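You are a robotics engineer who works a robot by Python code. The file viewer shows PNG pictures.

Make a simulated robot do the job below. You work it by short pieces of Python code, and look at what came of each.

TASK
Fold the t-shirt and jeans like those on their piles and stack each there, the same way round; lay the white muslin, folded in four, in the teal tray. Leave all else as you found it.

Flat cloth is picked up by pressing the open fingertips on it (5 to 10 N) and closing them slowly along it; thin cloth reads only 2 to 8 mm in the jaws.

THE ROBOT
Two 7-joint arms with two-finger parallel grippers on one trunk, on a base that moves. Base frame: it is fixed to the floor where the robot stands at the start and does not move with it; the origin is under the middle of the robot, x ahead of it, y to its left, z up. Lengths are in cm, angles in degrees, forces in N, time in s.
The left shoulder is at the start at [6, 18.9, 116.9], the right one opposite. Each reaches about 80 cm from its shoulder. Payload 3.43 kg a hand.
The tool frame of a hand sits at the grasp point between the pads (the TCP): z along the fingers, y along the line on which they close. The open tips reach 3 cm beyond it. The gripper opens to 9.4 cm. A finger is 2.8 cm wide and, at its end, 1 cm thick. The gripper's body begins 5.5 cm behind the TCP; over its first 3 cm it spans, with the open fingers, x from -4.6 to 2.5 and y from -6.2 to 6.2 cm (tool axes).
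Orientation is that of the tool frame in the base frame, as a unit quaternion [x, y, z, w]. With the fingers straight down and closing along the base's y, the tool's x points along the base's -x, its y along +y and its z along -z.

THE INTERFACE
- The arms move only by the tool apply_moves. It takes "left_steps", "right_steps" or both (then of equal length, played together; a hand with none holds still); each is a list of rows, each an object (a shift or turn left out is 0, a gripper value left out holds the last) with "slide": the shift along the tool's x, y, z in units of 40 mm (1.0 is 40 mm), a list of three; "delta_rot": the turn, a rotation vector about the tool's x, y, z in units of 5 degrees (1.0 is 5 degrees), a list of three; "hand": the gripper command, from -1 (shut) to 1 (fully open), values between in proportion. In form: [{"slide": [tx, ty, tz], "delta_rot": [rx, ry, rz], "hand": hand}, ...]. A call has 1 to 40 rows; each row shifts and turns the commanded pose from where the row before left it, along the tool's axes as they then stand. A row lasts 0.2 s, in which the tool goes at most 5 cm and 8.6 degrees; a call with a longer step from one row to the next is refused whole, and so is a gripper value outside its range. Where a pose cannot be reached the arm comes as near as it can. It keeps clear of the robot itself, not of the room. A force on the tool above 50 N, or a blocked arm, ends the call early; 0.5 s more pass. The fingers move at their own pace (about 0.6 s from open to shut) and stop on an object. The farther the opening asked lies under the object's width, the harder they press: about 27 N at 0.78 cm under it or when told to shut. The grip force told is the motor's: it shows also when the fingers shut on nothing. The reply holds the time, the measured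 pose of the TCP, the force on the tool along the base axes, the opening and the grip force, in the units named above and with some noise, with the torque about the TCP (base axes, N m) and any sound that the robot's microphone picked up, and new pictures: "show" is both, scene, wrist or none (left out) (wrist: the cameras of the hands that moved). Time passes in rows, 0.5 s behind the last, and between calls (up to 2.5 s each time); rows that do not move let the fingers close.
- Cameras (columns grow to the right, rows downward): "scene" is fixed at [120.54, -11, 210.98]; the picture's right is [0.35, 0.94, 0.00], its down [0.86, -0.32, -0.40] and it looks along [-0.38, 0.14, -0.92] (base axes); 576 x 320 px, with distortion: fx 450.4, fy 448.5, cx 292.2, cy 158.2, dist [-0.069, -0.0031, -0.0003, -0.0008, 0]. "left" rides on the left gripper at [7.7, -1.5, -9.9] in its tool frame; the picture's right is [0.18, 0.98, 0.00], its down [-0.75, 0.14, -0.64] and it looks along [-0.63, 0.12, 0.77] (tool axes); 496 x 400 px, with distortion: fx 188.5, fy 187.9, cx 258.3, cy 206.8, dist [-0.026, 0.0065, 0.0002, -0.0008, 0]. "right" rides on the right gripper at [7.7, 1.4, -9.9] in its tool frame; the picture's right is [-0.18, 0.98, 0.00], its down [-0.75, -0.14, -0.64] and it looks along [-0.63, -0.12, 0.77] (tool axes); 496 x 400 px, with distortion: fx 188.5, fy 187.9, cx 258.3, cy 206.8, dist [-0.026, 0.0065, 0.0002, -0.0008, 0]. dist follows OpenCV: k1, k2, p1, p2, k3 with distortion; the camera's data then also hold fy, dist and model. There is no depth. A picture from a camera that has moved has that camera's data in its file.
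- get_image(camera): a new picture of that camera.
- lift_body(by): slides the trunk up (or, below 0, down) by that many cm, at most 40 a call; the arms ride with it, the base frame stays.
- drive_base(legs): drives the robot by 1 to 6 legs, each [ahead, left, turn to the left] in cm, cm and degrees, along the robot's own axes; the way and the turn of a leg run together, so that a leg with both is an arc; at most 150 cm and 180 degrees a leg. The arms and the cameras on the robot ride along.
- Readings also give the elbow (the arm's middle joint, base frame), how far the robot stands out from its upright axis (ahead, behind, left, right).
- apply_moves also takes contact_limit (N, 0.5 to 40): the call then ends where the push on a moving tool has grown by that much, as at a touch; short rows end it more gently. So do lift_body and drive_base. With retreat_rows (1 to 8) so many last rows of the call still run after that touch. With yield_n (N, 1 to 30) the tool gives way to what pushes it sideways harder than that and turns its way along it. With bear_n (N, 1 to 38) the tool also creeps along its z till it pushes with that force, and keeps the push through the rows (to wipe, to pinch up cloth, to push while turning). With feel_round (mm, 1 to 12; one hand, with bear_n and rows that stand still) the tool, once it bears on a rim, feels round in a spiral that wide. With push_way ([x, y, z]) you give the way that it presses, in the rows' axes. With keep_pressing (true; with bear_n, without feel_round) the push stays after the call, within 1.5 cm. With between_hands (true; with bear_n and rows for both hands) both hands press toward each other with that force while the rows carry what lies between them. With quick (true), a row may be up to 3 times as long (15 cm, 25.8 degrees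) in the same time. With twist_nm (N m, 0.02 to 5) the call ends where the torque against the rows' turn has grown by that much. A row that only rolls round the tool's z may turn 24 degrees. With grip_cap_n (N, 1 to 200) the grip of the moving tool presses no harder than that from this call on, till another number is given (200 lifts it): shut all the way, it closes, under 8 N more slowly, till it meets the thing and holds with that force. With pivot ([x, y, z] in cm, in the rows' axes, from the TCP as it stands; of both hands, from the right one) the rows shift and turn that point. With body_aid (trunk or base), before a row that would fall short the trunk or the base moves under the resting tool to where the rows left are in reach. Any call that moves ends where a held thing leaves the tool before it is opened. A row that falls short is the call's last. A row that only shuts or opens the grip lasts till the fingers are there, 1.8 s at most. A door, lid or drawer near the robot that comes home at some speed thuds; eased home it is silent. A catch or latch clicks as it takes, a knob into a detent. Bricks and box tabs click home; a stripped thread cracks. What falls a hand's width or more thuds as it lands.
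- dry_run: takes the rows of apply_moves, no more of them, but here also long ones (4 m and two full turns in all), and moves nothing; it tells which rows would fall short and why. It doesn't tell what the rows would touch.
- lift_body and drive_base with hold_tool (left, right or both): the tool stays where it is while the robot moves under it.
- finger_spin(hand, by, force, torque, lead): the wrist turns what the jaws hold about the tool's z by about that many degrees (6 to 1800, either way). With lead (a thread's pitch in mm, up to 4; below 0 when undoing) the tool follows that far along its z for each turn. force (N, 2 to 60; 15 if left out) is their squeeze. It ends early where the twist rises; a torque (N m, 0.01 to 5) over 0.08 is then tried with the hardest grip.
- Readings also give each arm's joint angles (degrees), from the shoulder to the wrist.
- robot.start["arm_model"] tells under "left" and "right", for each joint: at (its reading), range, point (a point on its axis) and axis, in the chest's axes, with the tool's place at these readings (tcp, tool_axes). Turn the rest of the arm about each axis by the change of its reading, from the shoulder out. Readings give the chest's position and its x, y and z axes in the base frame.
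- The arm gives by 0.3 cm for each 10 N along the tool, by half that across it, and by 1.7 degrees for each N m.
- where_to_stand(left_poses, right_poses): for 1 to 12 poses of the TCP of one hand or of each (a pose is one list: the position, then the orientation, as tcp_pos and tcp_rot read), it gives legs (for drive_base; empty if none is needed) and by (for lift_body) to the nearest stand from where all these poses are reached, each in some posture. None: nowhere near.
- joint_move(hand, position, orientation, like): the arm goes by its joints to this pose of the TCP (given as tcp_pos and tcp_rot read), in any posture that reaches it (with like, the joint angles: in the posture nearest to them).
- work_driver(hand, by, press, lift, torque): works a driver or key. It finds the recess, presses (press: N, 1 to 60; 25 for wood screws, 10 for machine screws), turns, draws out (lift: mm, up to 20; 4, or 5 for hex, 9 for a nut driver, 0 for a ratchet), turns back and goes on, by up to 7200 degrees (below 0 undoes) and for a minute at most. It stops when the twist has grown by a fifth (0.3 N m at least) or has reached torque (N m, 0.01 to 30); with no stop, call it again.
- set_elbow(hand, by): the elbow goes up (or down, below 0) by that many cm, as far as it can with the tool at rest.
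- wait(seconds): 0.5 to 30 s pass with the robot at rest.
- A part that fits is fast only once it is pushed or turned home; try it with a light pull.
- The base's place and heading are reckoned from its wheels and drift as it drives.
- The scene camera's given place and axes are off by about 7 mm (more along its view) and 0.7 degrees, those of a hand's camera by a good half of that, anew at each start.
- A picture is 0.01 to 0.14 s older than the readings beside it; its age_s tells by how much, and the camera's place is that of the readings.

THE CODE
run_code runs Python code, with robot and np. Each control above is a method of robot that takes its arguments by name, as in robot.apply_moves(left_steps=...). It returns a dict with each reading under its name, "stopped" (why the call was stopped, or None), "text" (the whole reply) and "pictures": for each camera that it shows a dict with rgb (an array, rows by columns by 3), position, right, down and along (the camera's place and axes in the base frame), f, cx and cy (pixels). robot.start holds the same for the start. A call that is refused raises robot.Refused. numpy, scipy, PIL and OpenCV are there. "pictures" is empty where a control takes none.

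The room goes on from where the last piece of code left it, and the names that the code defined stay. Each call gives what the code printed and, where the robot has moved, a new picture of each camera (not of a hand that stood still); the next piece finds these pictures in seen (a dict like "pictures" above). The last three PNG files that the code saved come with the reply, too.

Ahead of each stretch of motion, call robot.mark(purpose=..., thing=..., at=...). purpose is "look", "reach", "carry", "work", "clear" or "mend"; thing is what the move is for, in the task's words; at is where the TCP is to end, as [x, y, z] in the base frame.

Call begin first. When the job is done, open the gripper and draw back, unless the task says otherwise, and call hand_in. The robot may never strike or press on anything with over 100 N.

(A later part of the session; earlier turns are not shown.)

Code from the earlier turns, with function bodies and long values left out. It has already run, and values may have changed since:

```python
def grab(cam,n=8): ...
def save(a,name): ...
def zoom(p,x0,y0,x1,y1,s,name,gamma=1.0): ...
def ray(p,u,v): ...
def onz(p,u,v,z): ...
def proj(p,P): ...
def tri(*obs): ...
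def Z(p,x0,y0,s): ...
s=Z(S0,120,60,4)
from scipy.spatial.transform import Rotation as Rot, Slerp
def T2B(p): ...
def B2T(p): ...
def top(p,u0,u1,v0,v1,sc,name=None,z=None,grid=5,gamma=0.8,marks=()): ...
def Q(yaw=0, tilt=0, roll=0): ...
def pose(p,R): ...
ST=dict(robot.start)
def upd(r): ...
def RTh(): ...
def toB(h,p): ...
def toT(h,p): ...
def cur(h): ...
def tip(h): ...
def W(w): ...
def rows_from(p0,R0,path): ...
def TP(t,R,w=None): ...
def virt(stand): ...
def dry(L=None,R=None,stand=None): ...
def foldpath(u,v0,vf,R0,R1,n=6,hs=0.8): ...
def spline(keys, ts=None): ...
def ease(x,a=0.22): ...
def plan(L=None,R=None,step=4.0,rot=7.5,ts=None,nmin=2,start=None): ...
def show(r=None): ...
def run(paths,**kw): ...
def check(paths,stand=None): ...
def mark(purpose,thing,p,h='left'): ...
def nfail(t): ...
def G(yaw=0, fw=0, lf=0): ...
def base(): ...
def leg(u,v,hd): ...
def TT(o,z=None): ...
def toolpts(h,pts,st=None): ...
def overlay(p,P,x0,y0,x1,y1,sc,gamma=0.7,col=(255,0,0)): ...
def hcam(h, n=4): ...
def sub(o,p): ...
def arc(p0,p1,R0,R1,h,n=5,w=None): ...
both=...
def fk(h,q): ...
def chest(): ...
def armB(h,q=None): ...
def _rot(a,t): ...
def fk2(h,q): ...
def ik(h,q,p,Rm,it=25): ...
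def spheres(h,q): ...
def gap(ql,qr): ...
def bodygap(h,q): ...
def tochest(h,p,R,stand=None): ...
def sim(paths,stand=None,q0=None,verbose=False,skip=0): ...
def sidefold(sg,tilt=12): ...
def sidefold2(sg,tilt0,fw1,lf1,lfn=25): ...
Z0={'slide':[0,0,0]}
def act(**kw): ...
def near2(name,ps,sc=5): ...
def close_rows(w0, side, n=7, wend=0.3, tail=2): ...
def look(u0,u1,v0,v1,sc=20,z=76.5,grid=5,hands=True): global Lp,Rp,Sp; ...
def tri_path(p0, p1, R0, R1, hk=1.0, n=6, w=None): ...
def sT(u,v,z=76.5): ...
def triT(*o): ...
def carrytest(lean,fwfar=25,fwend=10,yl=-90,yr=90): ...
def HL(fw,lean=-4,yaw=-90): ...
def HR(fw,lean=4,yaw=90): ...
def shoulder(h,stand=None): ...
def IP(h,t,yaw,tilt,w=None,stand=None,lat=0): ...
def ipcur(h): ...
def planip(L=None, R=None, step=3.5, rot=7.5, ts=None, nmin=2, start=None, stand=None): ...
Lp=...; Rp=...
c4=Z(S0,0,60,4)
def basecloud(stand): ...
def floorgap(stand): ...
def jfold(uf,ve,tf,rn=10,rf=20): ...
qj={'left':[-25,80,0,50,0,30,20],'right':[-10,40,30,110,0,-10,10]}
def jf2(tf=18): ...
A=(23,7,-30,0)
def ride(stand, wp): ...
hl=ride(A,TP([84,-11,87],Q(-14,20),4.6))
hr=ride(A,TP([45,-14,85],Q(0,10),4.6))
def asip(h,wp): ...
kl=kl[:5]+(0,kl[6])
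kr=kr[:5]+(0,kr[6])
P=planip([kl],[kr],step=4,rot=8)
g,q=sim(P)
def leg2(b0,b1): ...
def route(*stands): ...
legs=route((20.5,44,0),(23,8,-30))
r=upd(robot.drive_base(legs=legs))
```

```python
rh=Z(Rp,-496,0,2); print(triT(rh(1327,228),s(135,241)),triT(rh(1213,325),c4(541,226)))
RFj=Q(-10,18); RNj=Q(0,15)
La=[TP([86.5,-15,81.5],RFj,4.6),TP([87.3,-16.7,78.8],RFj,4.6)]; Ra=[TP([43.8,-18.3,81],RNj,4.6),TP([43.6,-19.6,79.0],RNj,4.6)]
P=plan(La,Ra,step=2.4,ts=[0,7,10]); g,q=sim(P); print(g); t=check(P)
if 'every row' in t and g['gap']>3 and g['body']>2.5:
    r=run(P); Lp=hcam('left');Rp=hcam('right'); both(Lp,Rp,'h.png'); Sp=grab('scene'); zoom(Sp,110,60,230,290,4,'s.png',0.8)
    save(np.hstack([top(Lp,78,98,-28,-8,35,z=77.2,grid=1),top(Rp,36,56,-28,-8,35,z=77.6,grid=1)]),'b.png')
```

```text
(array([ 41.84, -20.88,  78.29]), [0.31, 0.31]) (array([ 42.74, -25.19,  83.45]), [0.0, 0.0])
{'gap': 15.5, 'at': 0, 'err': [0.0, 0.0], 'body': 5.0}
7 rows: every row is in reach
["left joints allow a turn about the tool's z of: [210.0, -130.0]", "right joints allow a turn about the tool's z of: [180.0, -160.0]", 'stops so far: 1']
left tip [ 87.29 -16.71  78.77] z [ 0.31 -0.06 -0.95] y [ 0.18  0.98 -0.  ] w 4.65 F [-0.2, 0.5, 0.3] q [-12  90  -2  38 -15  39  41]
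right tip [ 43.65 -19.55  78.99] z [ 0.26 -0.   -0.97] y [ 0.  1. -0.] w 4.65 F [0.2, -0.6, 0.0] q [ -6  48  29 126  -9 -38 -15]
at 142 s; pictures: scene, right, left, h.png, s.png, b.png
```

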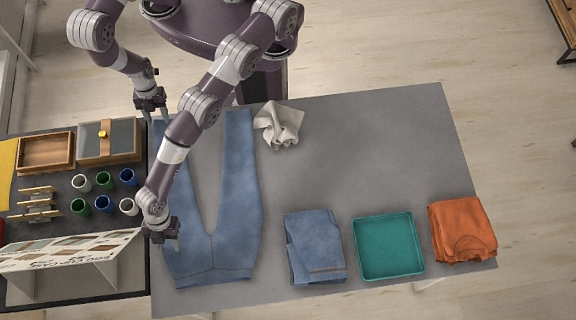

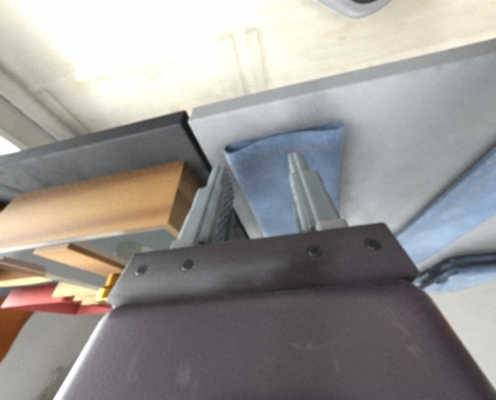

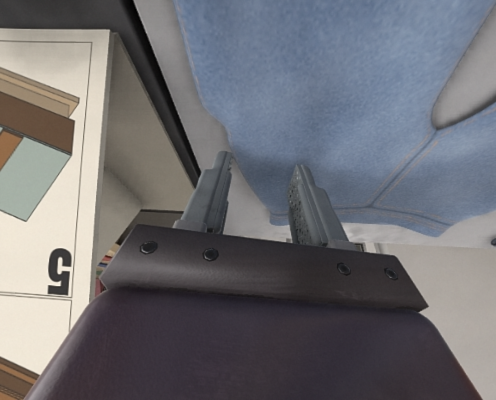

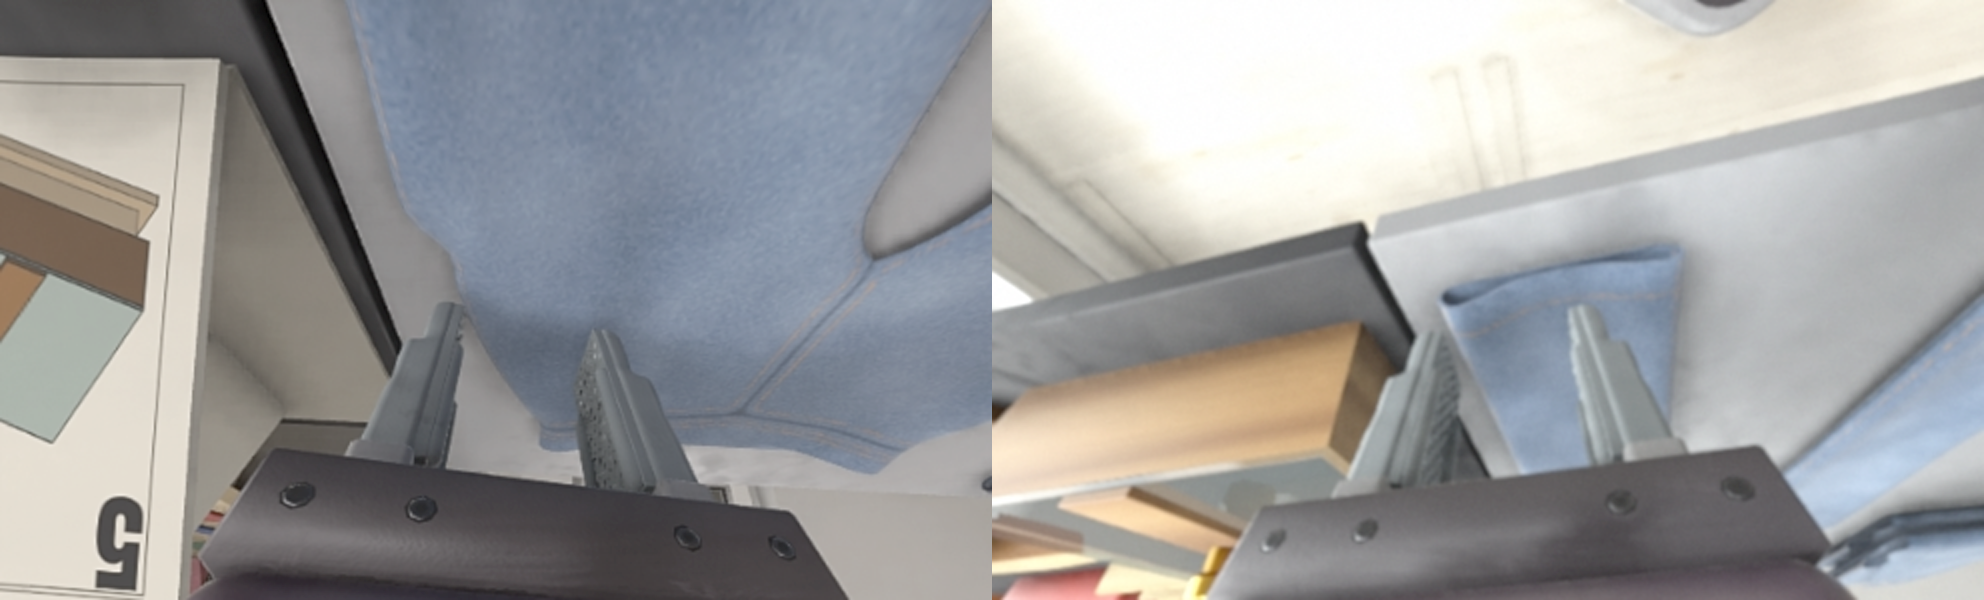

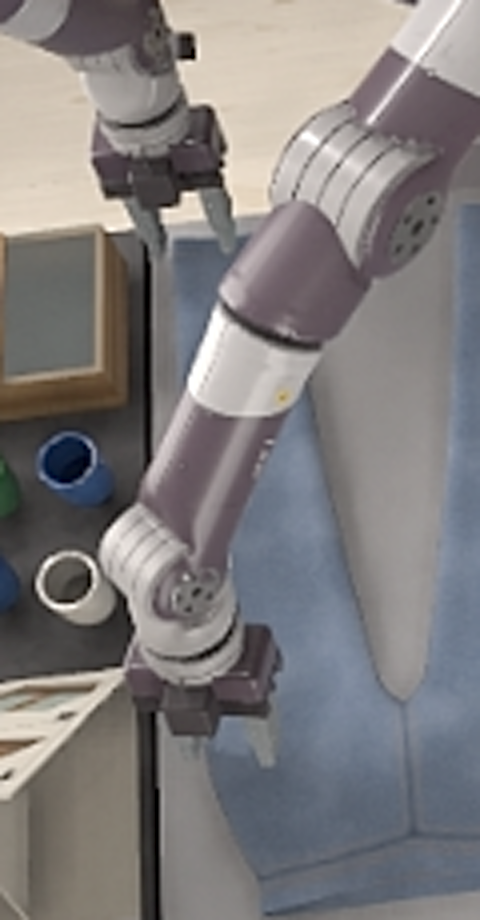

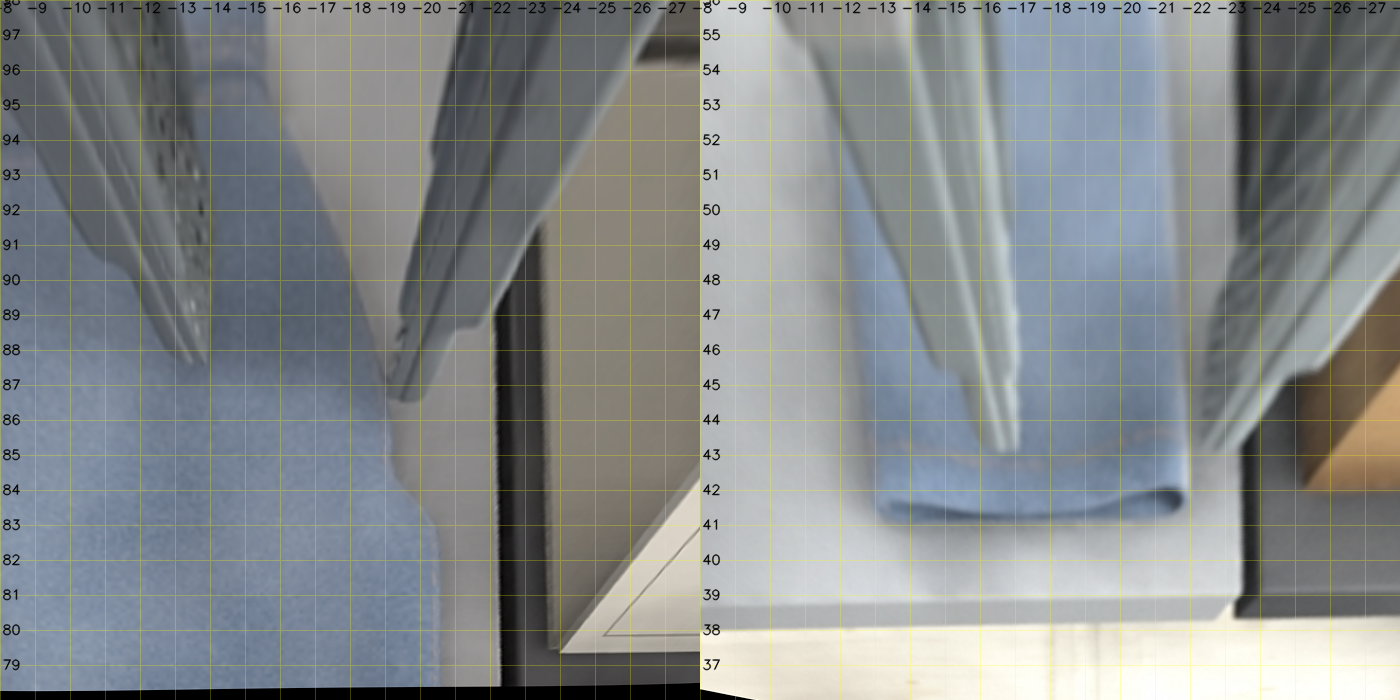

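```python
P=plan([TP([87.5,-17.3,78.3],RFj),TP([87.6,-17.3,77.4],RFj)],[TP([43.5,-20.0,78.6],RNj),TP([43.5,-20.0,77.6],RNj)],step=0.8); r=run(P,contact_limit=8)
if not r['stopped']:
    r=act(left_steps=[Z0]*7,right_steps=[Z0]*7,bear_n=7)
Lp=hcam('left');Rp=hcam('right'); near2('a.png',(Lp,Rp),4)
```

```text
["left joints allow a turn about the tool's z of: [210.0, -130.0]", "right joints allow a turn about the tool's z of: [180.0, -150.0]", 'stops so far: 1']
left tip [ 87.65 -17.28  77.42] z [ 0.3  -0.05 -0.95] y [ 0.17  0.99 -0.  ] w 4.65 F [-0.1, -0.3, 0.6] q [-12 100  -7  27 -13  45  40]
right tip [ 43.44 -20.05  77.6 ] z [ 0.26 -0.   -0.97] y [ 0.  1. -0.] w 4.65 F [0.1, -0.3, 0.1] q [ -5  51  30 123 -10 -38 -16]
['left hand out of reach, approached as far as the arm can: row 3 (row 3: the arm is stretched; short by 0.0 cm and 0.0 degrees)']
left tip [ 87.72 -17.21  76.84] z [ 0.3  -0.05 -0.95] y [0.17 0.99 0.  ] w 4.65 F [-0.5, -0.2, 0.3] q [-12 104 -10  22 -12  48  39]
right tip [ 43.63 -20.07  77.1 ] z [ 0.26 -0.   -0.97] y [ 0.  1. -0.] w 4.36 F [0.0, -0.1, 0.0] q [ -5  52  30 122 -10 -38 -16]
at 145 s; pictures: scene, right, left, a.png
```

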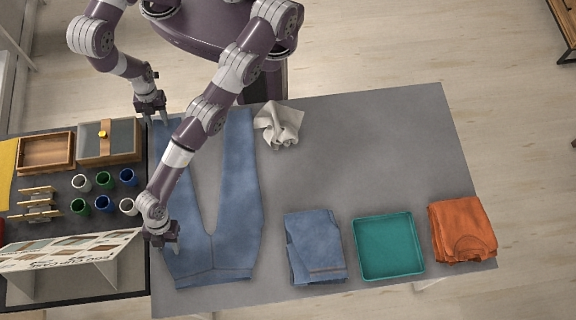

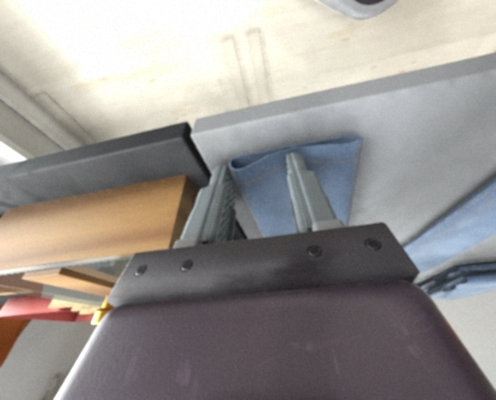

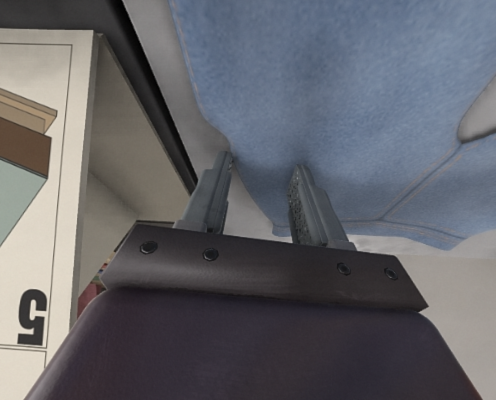

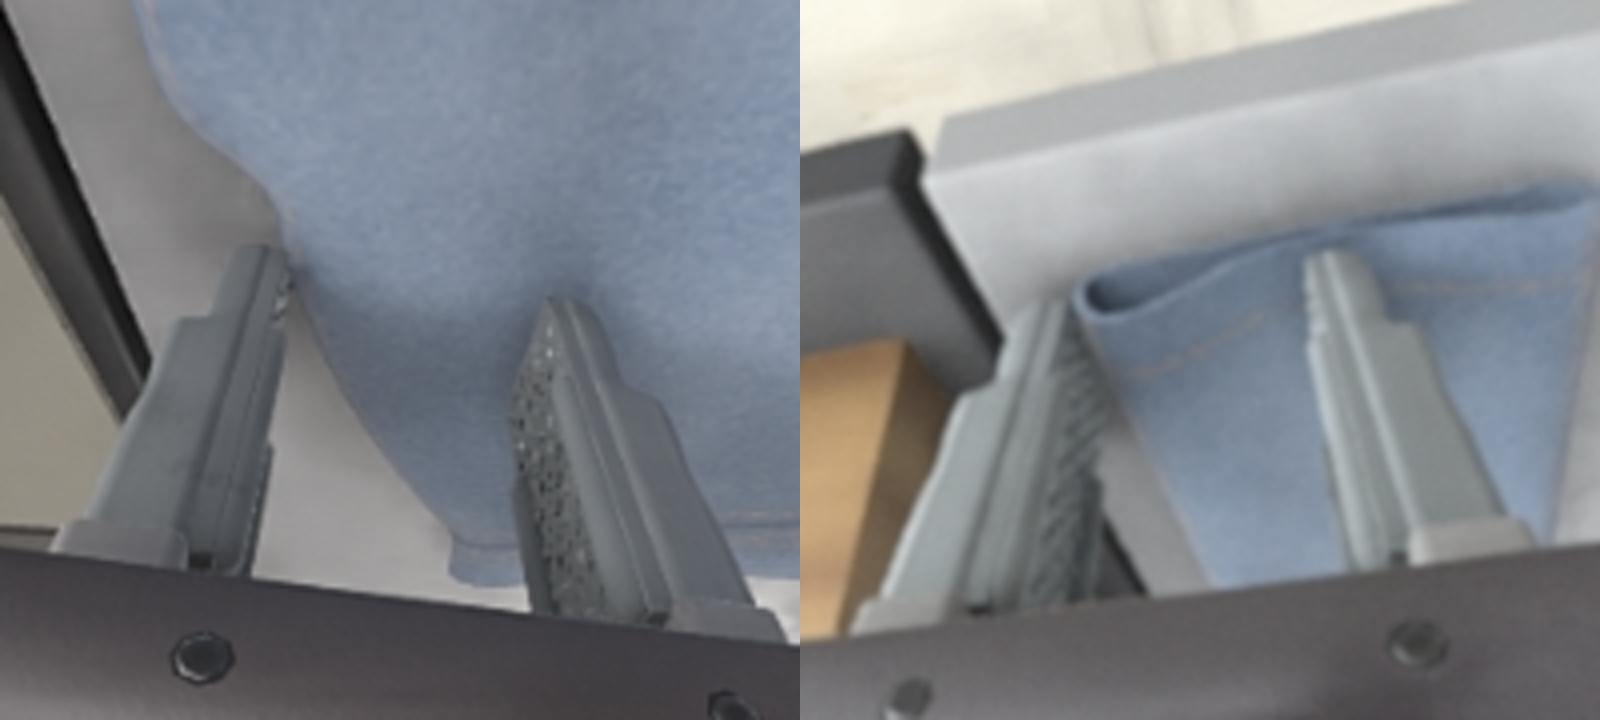

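```python
RFj=Q(-10,24)
P=plan([TP([87.6,-17.25,77.0],RFj)],None,step=0.8,rot=3); g,q=sim(P); print(g,q['left'].round()); r=run(P,contact_limit=8)
mark('work','jeans',TP([87.6,7,78.5],RFj)[0])
r=act(left_steps=[Z0]*7,right_steps=[Z0]*7,bear_n=7)
if min(ST['left_ft_force'][2],ST['right_ft_force'][2])>3:
    r=act(left_steps=close_rows(4.65,1,n=10,wend=0.4),right_steps=close_rows(4.4,1,n=10,wend=0.4),bear_n=7)
Lp=hcam('left');Rp=hcam('right'); near2('a.png',(Lp,Rp),4)
```

```text
{'gap': 19.2, 'at': 2, 'err': [0.0, 0.0], 'body': 7.9} [-13.  90.   2.  37. -24.  32.  51.]
["left joints allow a turn about the tool's z of: [220.0, -120.0]", 'stops so far: 1']
left tip [ 87.62 -17.37  76.94] z [ 0.4  -0.07 -0.91] y [ 0.18  0.98 -0.  ] w 4.65 F [0.0, -0.1, -0.1] q [-13  90   2  38 -24  32  51]
right tip [ 43.62 -20.05  77.13] z [ 0.26  0.   -0.96] y [0. 1. 0.] w 4.65 F [0.0, -0.5, -0.1] q [ -5  52  30 122 -10 -39 -16]
left tip [ 87.92 -17.43  76.6 ] z [ 0.4  -0.07 -0.91] y [0.18 0.98 0.  ] w 4.55 F [-2.8, 0.6, 6.8] q [-13  94   0  34 -23  34  49]
right tip [ 43.71 -20.02  76.78] z [ 0.26  0.01 -0.96] y [-0.  1.  0.] w 4.65 F [-0.7, 0.0, 6.7] q [ -5  53  30 121 -10 -38 -16]
left tip [ 88.29 -15.46  76.64] z [ 0.4  -0.08 -0.91] y [ 0.18  0.98 -0.  ] w 0.69 F [-3.0, 0.1, 7.4] q [-11  88   5  40 -25  28  51]
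right tip [ 43.92 -18.14  76.81] z [ 0.27  0.   -0.96] y [-0.  1.  0.] w 0.69 F [2.7, -2.9, 8.0] q [-10  53  31 122  -8 -40 -13]
at 155 s; pictures: scene, right, left, a.png
```

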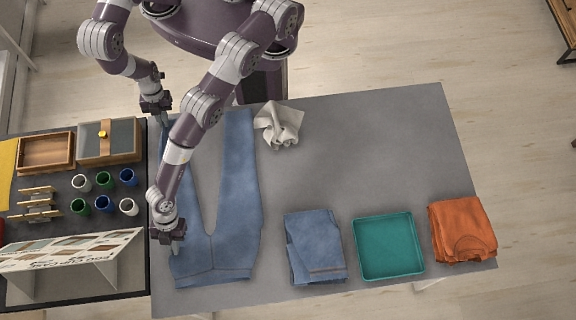

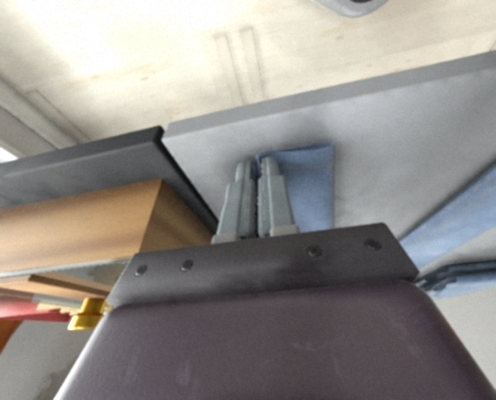

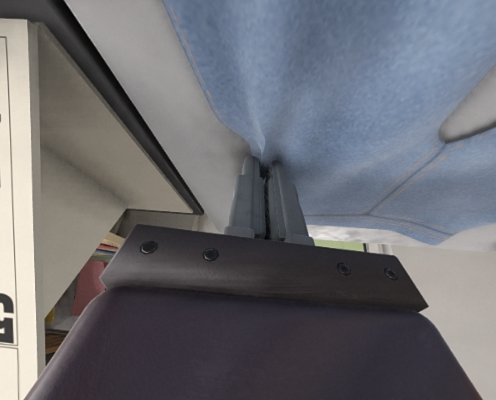

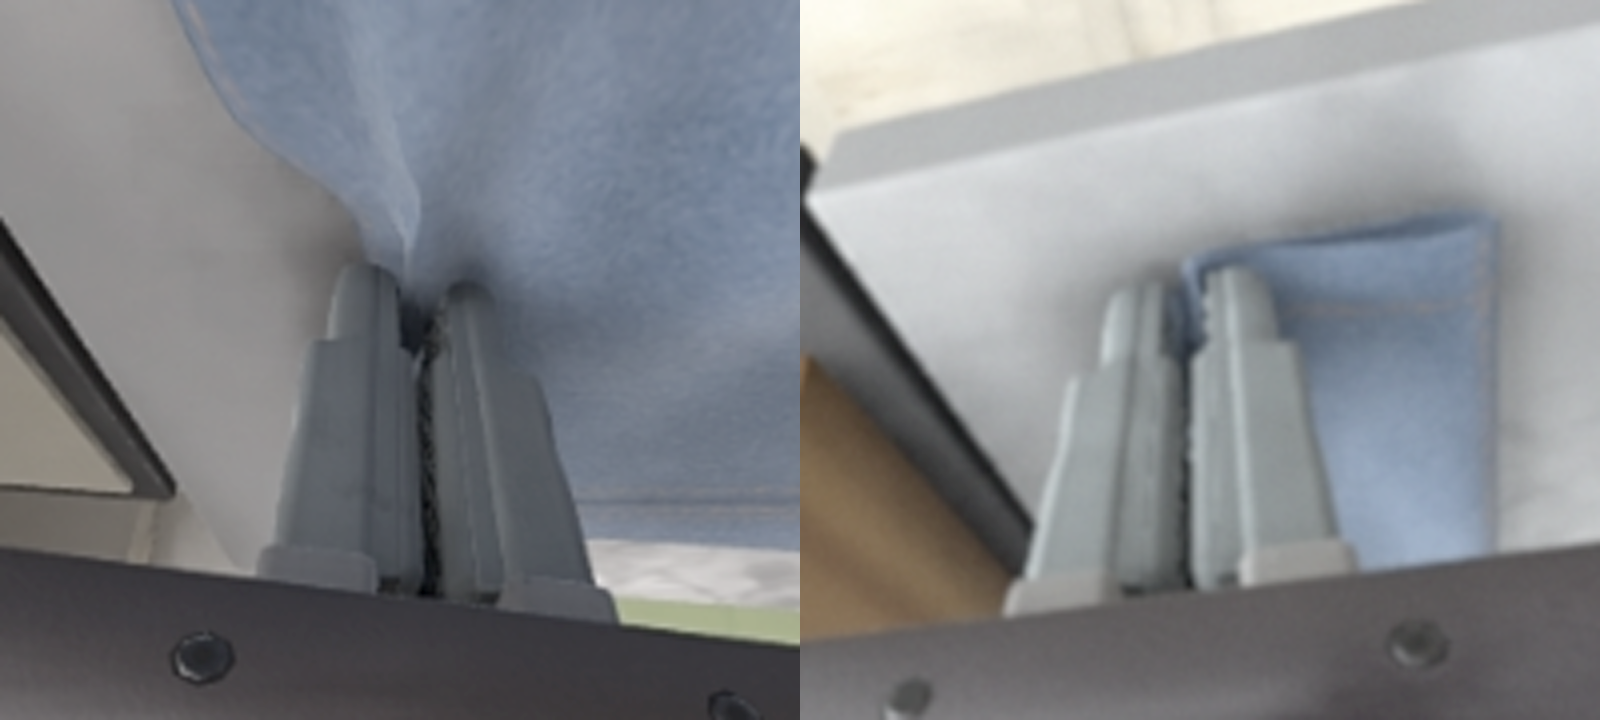

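```python
La=[TP([88.3,-13.6,80.6],G(-10,25,-5)),TP([88.3,-10.2,84.5],G(-10,28,-11)),TP([88.3,-6.3,86.6],G(-10,31,-18))]
Ra=[TP([44.1,-17,80.2],Q(0,12)),TP([44.4,-15,83],Q(0,7)),TP([44.7,-12.8,85],Q(0,2))]
P=plan(La,Ra,step=2.2,ts=[0,1,2,3]); g,q=sim(P); print(g); t=check(P)
B=(15.5,20.5,-30,0); q2=q
for k in np.linspace(0,1,5):
    a,q2=sim({'left':La[-1:],'right':Ra[-1:]},tuple(np.array(base())*(1-k)+np.array(B[:3])*k)+(0,),q0=q2); print(a,q2['left'].round(),q2['right'].round())
if 'every row' in t and g['gap']>3 and g['body']>2.5:
    r=run(P); look(36,102,-32,20,15,z=77)
```

```text
{'gap': 16.4, 'at': 5, 'err': [0.0, 0.0], 'body': 5.5}
10 rows: every row is in reach
{'gap': 16.8, 'at': 0, 'err': [0.0, 0.0], 'body': 5.5} [  1.  38.  55.  52. -57.  -1.  76.] [-26.  38.  19. 129.  -1.  -8.  -3.]
{'gap': 18.3, 'at': 0, 'err': [0.0, 0.0], 'body': 8.7} [ -1.  50.  35.  59. -57.   0.  78.] [-20.  40.  16. 126.  -3.  -4.  -6.]
{'gap': 19.2, 'at': 0, 'err': [0.0, 0.0], 'body': 12.0} [ -3.  73.  -5.  76. -49.   2.  71.] [-15.  53.  -8. 133. -18.  -1.   4.]
{'gap': 20.4, 'at': 0, 'err': [0.0, 0.0], 'body': 15.3} [ -5.  82. -13.  65. -14.  10.  37.] [-11.  57. -13. 129.   6.   4. -26.]
{'gap': 21.0, 'at': 0, 'err': [0.0, 0.0], 'body': 18.5} [ -6.  94. -17.  44.  -8.  23.  32.] [ -7.  59. -14. 123.   4.  10. -27.]
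["left joints allow a turn about the tool's z of: [350.0, -150.0]", "right joints allow a turn about the tool's z of: [170.0, -170.0]", 'stops so far: 1']
left tip [88.36 -6.22 86.3 ] z [ 0.51 -0.29 -0.81] y [ 0.23  0.95 -0.2 ] w 0.56 F [-1.1, 0.0, -0.6] q [  1  37  57  51 -57  -1  76]
right tip [ 44.67 -12.7   84.73] z [ 0.03 -0.   -1.  ] y [ 0.  1. -0.] w 0.69 F [0.9, -0.2, -0.2] q [-26  38  20 129   0  -8  -3]
at 158 s; pictures: scene, right, left, s.png, h.png
```

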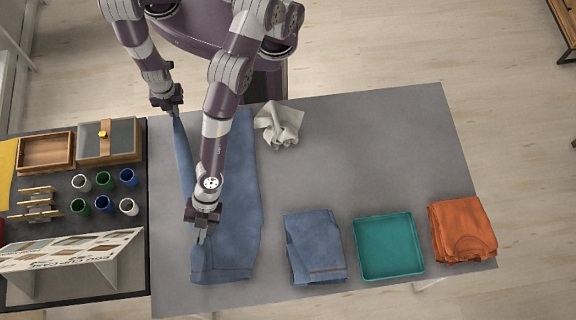

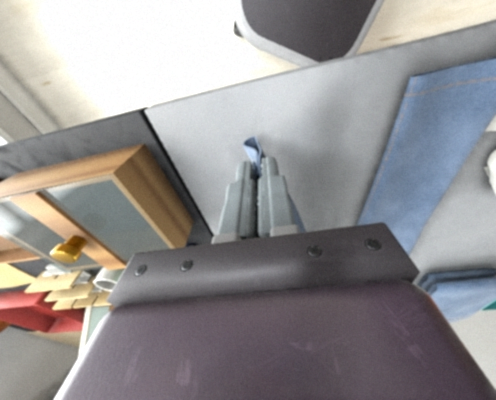

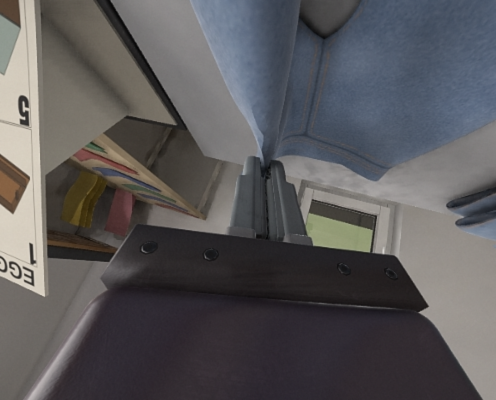

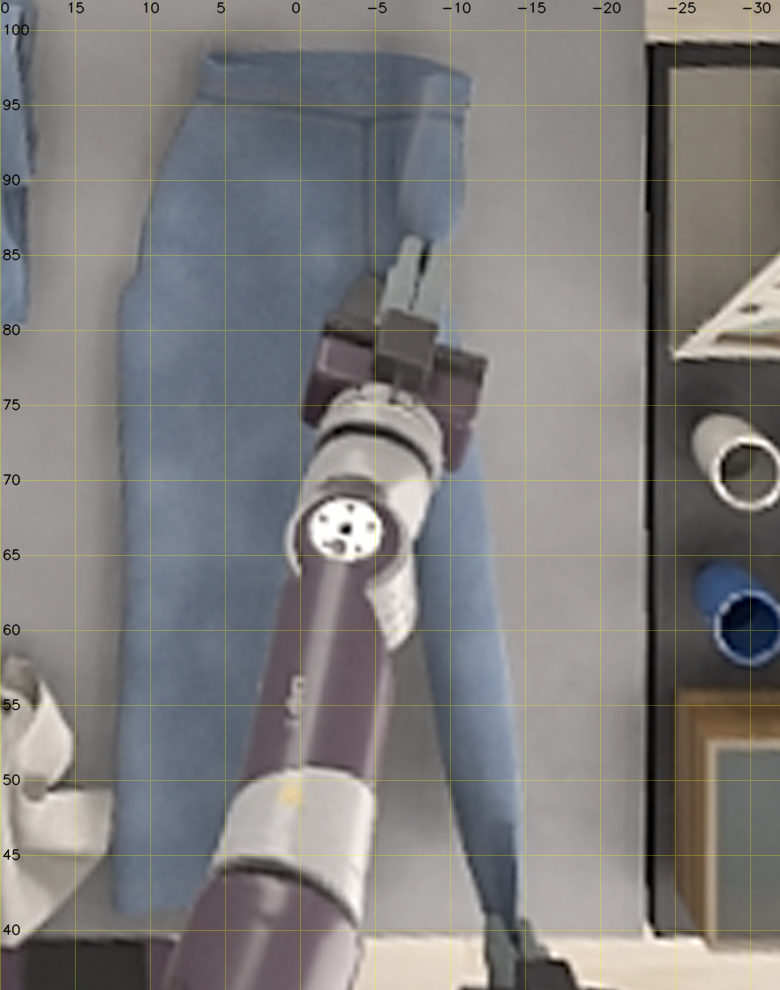

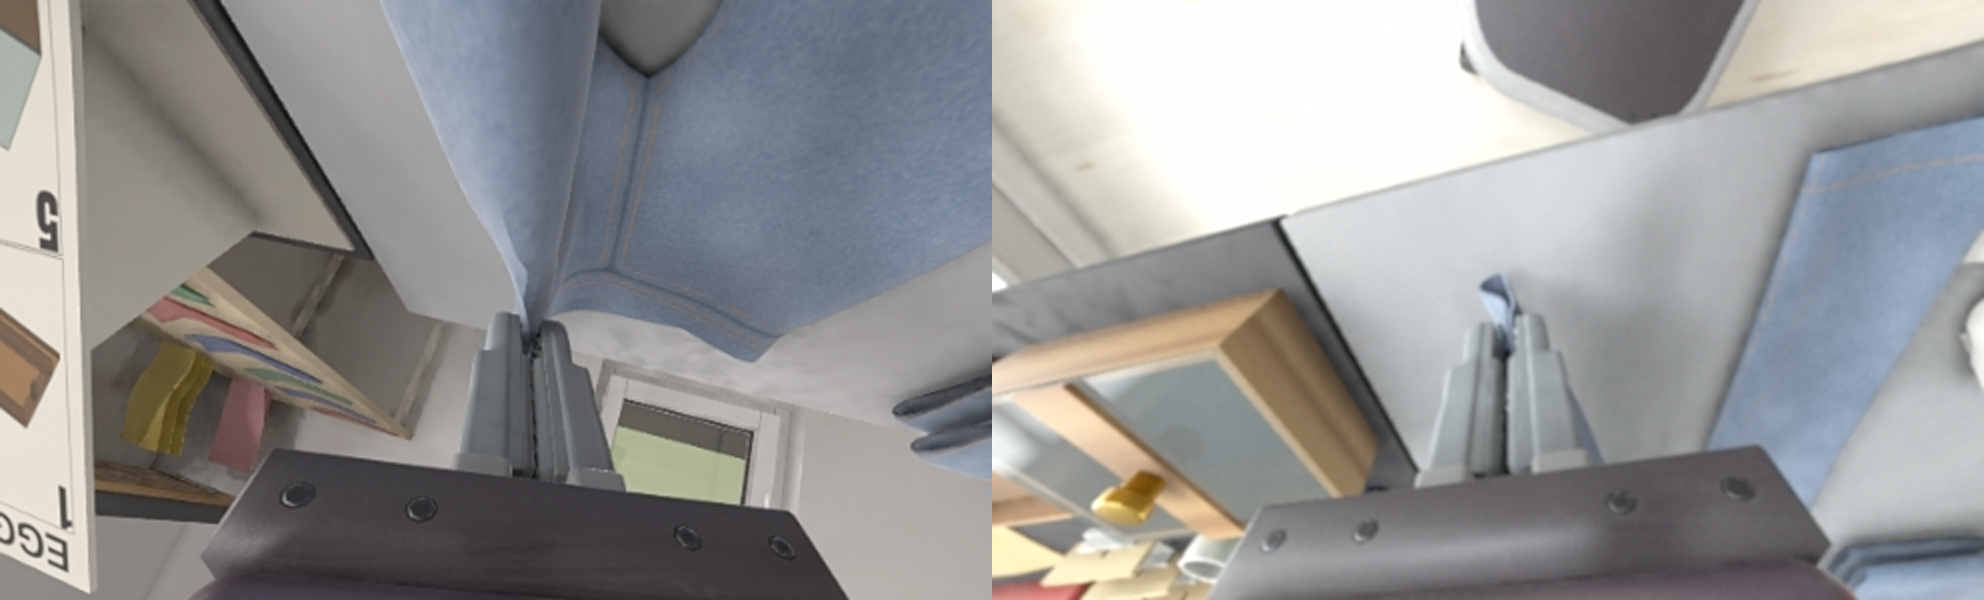

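```python
legs=route((15.5,20,-30))
r=upd(robot.drive_base(legs=legs,hold_tool='both')); print(r['stopped'],[x for x in r['text'].split('\n') if 'cut' in x or 'leant' in x],base()); show()
look(36,102,-32,20,15,z=77)
save(np.hstack([top(Lp,72,102,-16,14,22,z=77,grid=2),top(Rp,34,64,-26,14,22,z=77.4,grid=2)]),'b.png')
```

```text
legs [[-12.8, 6.6, -0.2]] gap to feet, column to edge (10.1, 17.0)
None ['cut short: leg 1'] (np.float64(20.195682908511554), np.float64(13.04497817483858), np.float64(-29.4))
left tip [88.29 -6.17 86.18] z [ 0.5  -0.29 -0.81] y [ 0.23  0.95 -0.2 ] w 0.56 F [-0.9, 0.5, 0.2] q [ -2  59  19  65 -54   1  75]
right tip [ 44.54 -12.65  84.67] z [ 0.03 -0.   -1.  ] y [ 0.  1. -0.] w 0.69 F [0.9, -0.2, -0.3] q [-17  41  15 124  -6  -2  -6]
at 161 s; pictures: scene, s.png, h.png, b.png
```

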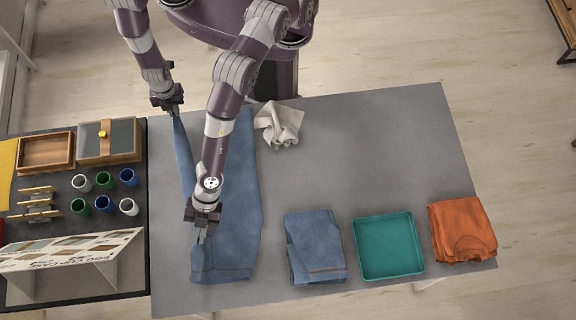

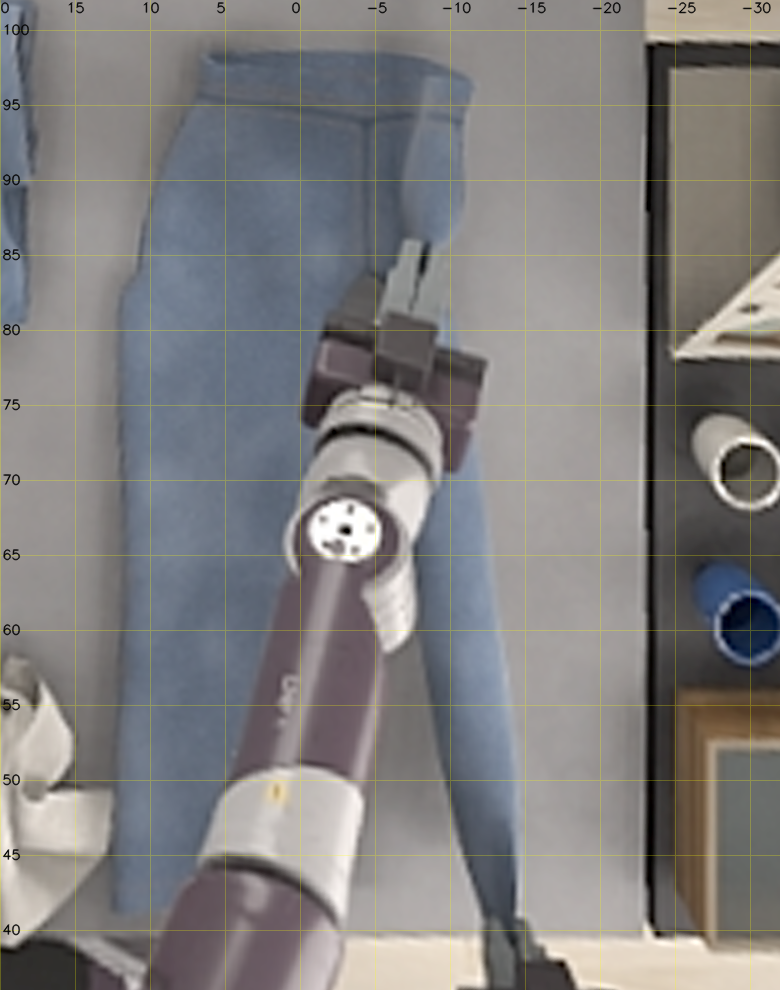

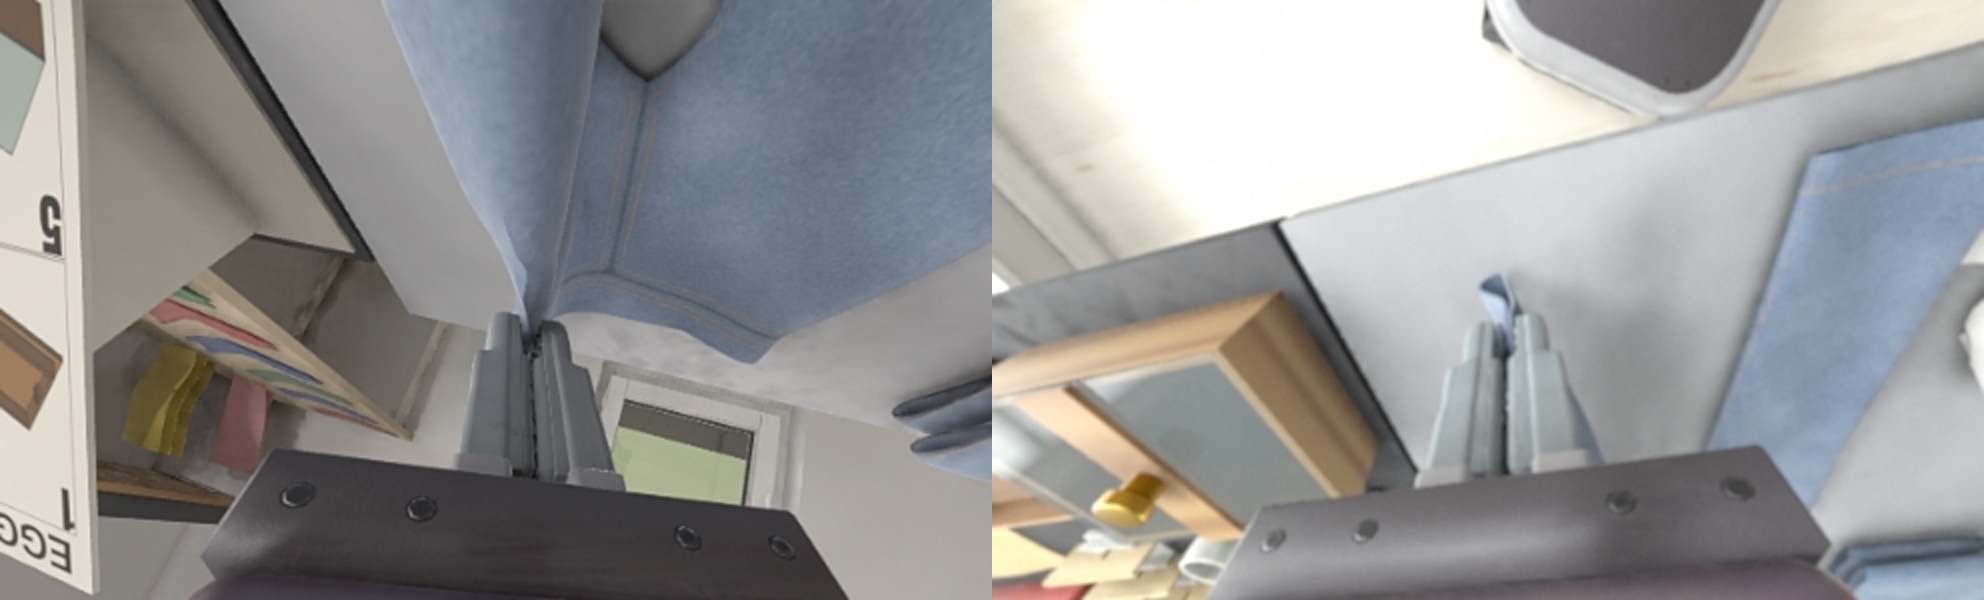

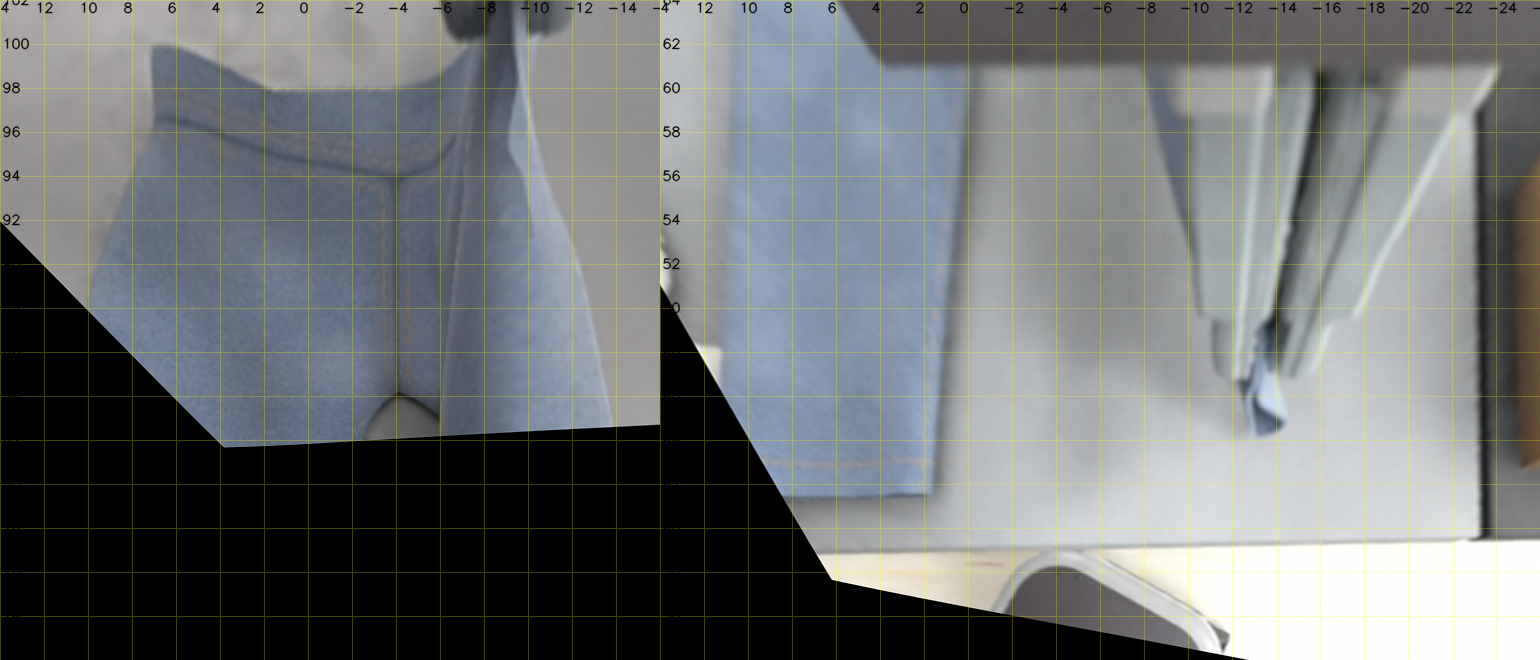

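```python
print(ipcur('left').round(1),ipcur('right').round(1))
La=[(88.3,-5.2,86.6,-10,26,0),(88.3,-4.0,86.6,-10,20,3)]; Ra=[(44.3,-10.5,85,0,-3,0),(44.1,-8,85,0,-9,-1)]
P=planip(La,Ra,step=2,rot=4); g,q=sim(P,verbose=True); t=check(P); q2=q
for k in np.linspace(0,1,4):
    a,q2=sim({h:P[h][-1:] for h in P},tuple(np.array(base())*(1-k)+np.array([15.5,20,-30])*k)+(0,),q0=q2); print(a,q2['left'].round(),q2['right'].round())
```

```text
[88.3 -6.2 86.2 -9.7 35.6  0.7] [ 44.5 -12.6  84.7  -0.3   1.8   0.2]
0 18.7 [0. 0.] 10.4 [ -2.  73. -10.  81. -48.   1.  69.] [-18.  41.  15. 123.  -7.  -1.  -5.]
1 18.1 [0. 0.] 10.3 [ -1.  75. -13.  80.  -1.   7.  22.] [-19.  44.   9. 126.  -1.   1. -10.]
2 17.5 [0. 0.] 10.2 [ -1.  76. -14.  77.   0.  13.  21.] [-21.  45.   8. 125.  -0.   4.  -9.]
3 16.4 [0. 0.] 10.1 [ -1.  77. -15.  74.  -1.  20.  21.] [-23.  45.   8. 124.  -2.   8.  -5.]
4 14.8 [0. 0.] 10.0 [ -1.  78. -15.  71.  -5.  25.  25.] [-26.  47.   7. 122.  -3.  13.  -0.]
5 14.0 [0. 0.] 9.9 [ -1.  79. -16.  70.  -7.  27.  26.] [-27.  47.   6. 121.  -4.  15.   1.]
6 rows: every row is in reach
{'gap': 14.0, 'at': 0, 'err': [0.0, 0.0], 'body': 9.9} [ -1.  79. -16.  70.  -7.  27.  26.] [-27.  47.   6. 121.  -4.  15.   1.]
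{'gap': 14.7, 'at': 0, 'err': [0.0, 0.0], 'body': 12.5} [ -2.  85. -18.  58.  -6.  35.  26.] [-24.  49.   5. 117.  -5.  18.  -1.]
{'gap': 14.9, 'at': 0, 'err': [0.0, 0.0], 'body': 15.0} [ -3.  96. -19.  35.  -5.  48.  25.] [-20.  51.   3. 113.  -6.  21.  -4.]
{'gap': 15.6, 'at': 0, 'err': [2.3, 0.0], 'body': 17.6} [ -4.  94. -12.  28.  -6.  51.  26.] [-18.  53.   2. 109.  -6.  25.  -7.]
at 161 s; pictures: scene
```

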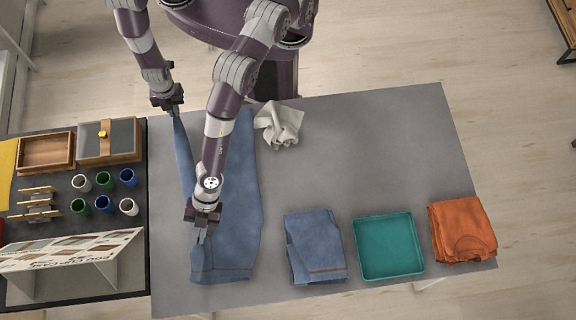

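```python
La=[(88.3,-5.2,86.6,-10,30,0),(88.3,-4.0,86.6,-10,27,1)]
P=planip(La,Ra,step=2,rot=4); r=run(P)
legs=route((15.5,20,-30))
r=upd(robot.drive_base(legs=legs,hold_tool='both')); print(r['stopped'],[x for x in r['text'].split('\n') if 'cut' in x or 'leant' in x],base()); show()
look(36,102,-26,20,15,z=77)
save(np.hstack([top(Lp,72,102,-16,14,22,z=77,grid=2),top(Rp,34,64,-22,18,22,z=77.4,grid=2)]),'b.png')
```

```text
["left joints allow a turn about the tool's z of: [200.0, -150.0]", "right joints allow a turn about the tool's z of: [170.0, -170.0]", 'stops so far: 1']
left tip [88.18 -3.94 86.59] z [ 0.41 -0.21 -0.89] y [ 0.2   0.97 -0.13] w 0.56 F [-2.0, 0.2, -0.8] q [ 0 72 -9 78 -7 12 26]
right tip [44.07 -7.97 85.06] z [-0.16 -0.01 -0.99] y [ 0.    1.   -0.01] w 0.69 F [1.3, -0.5, -0.3] q [-27  46   8 120  -4  14   2]
legs [[-7.5, 3.7, -0.6]] gap to feet, column to edge (15.1, 20.1)
None [] (np.float64(15.398213501371814), np.float64(20.067569383755576), np.float64(-30.1))
left tip [88.1  -3.83 86.57] z [ 0.41 -0.21 -0.89] y [ 0.21  0.97 -0.13] w 0.56 F [-0.9, -0.2, -0.4] q [ -4  94 -16  37  -5  38  27]
right tip [43.99 -7.9  85.02] z [-0.16 -0.01 -0.99] y [-0.    1.   -0.01] w 0.69 F [1.1, -0.3, -0.3] q [-18  51   4 108  -6  24  -7]
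at 165 s; pictures: scene, right, left, s.png, h.png, b.png
```

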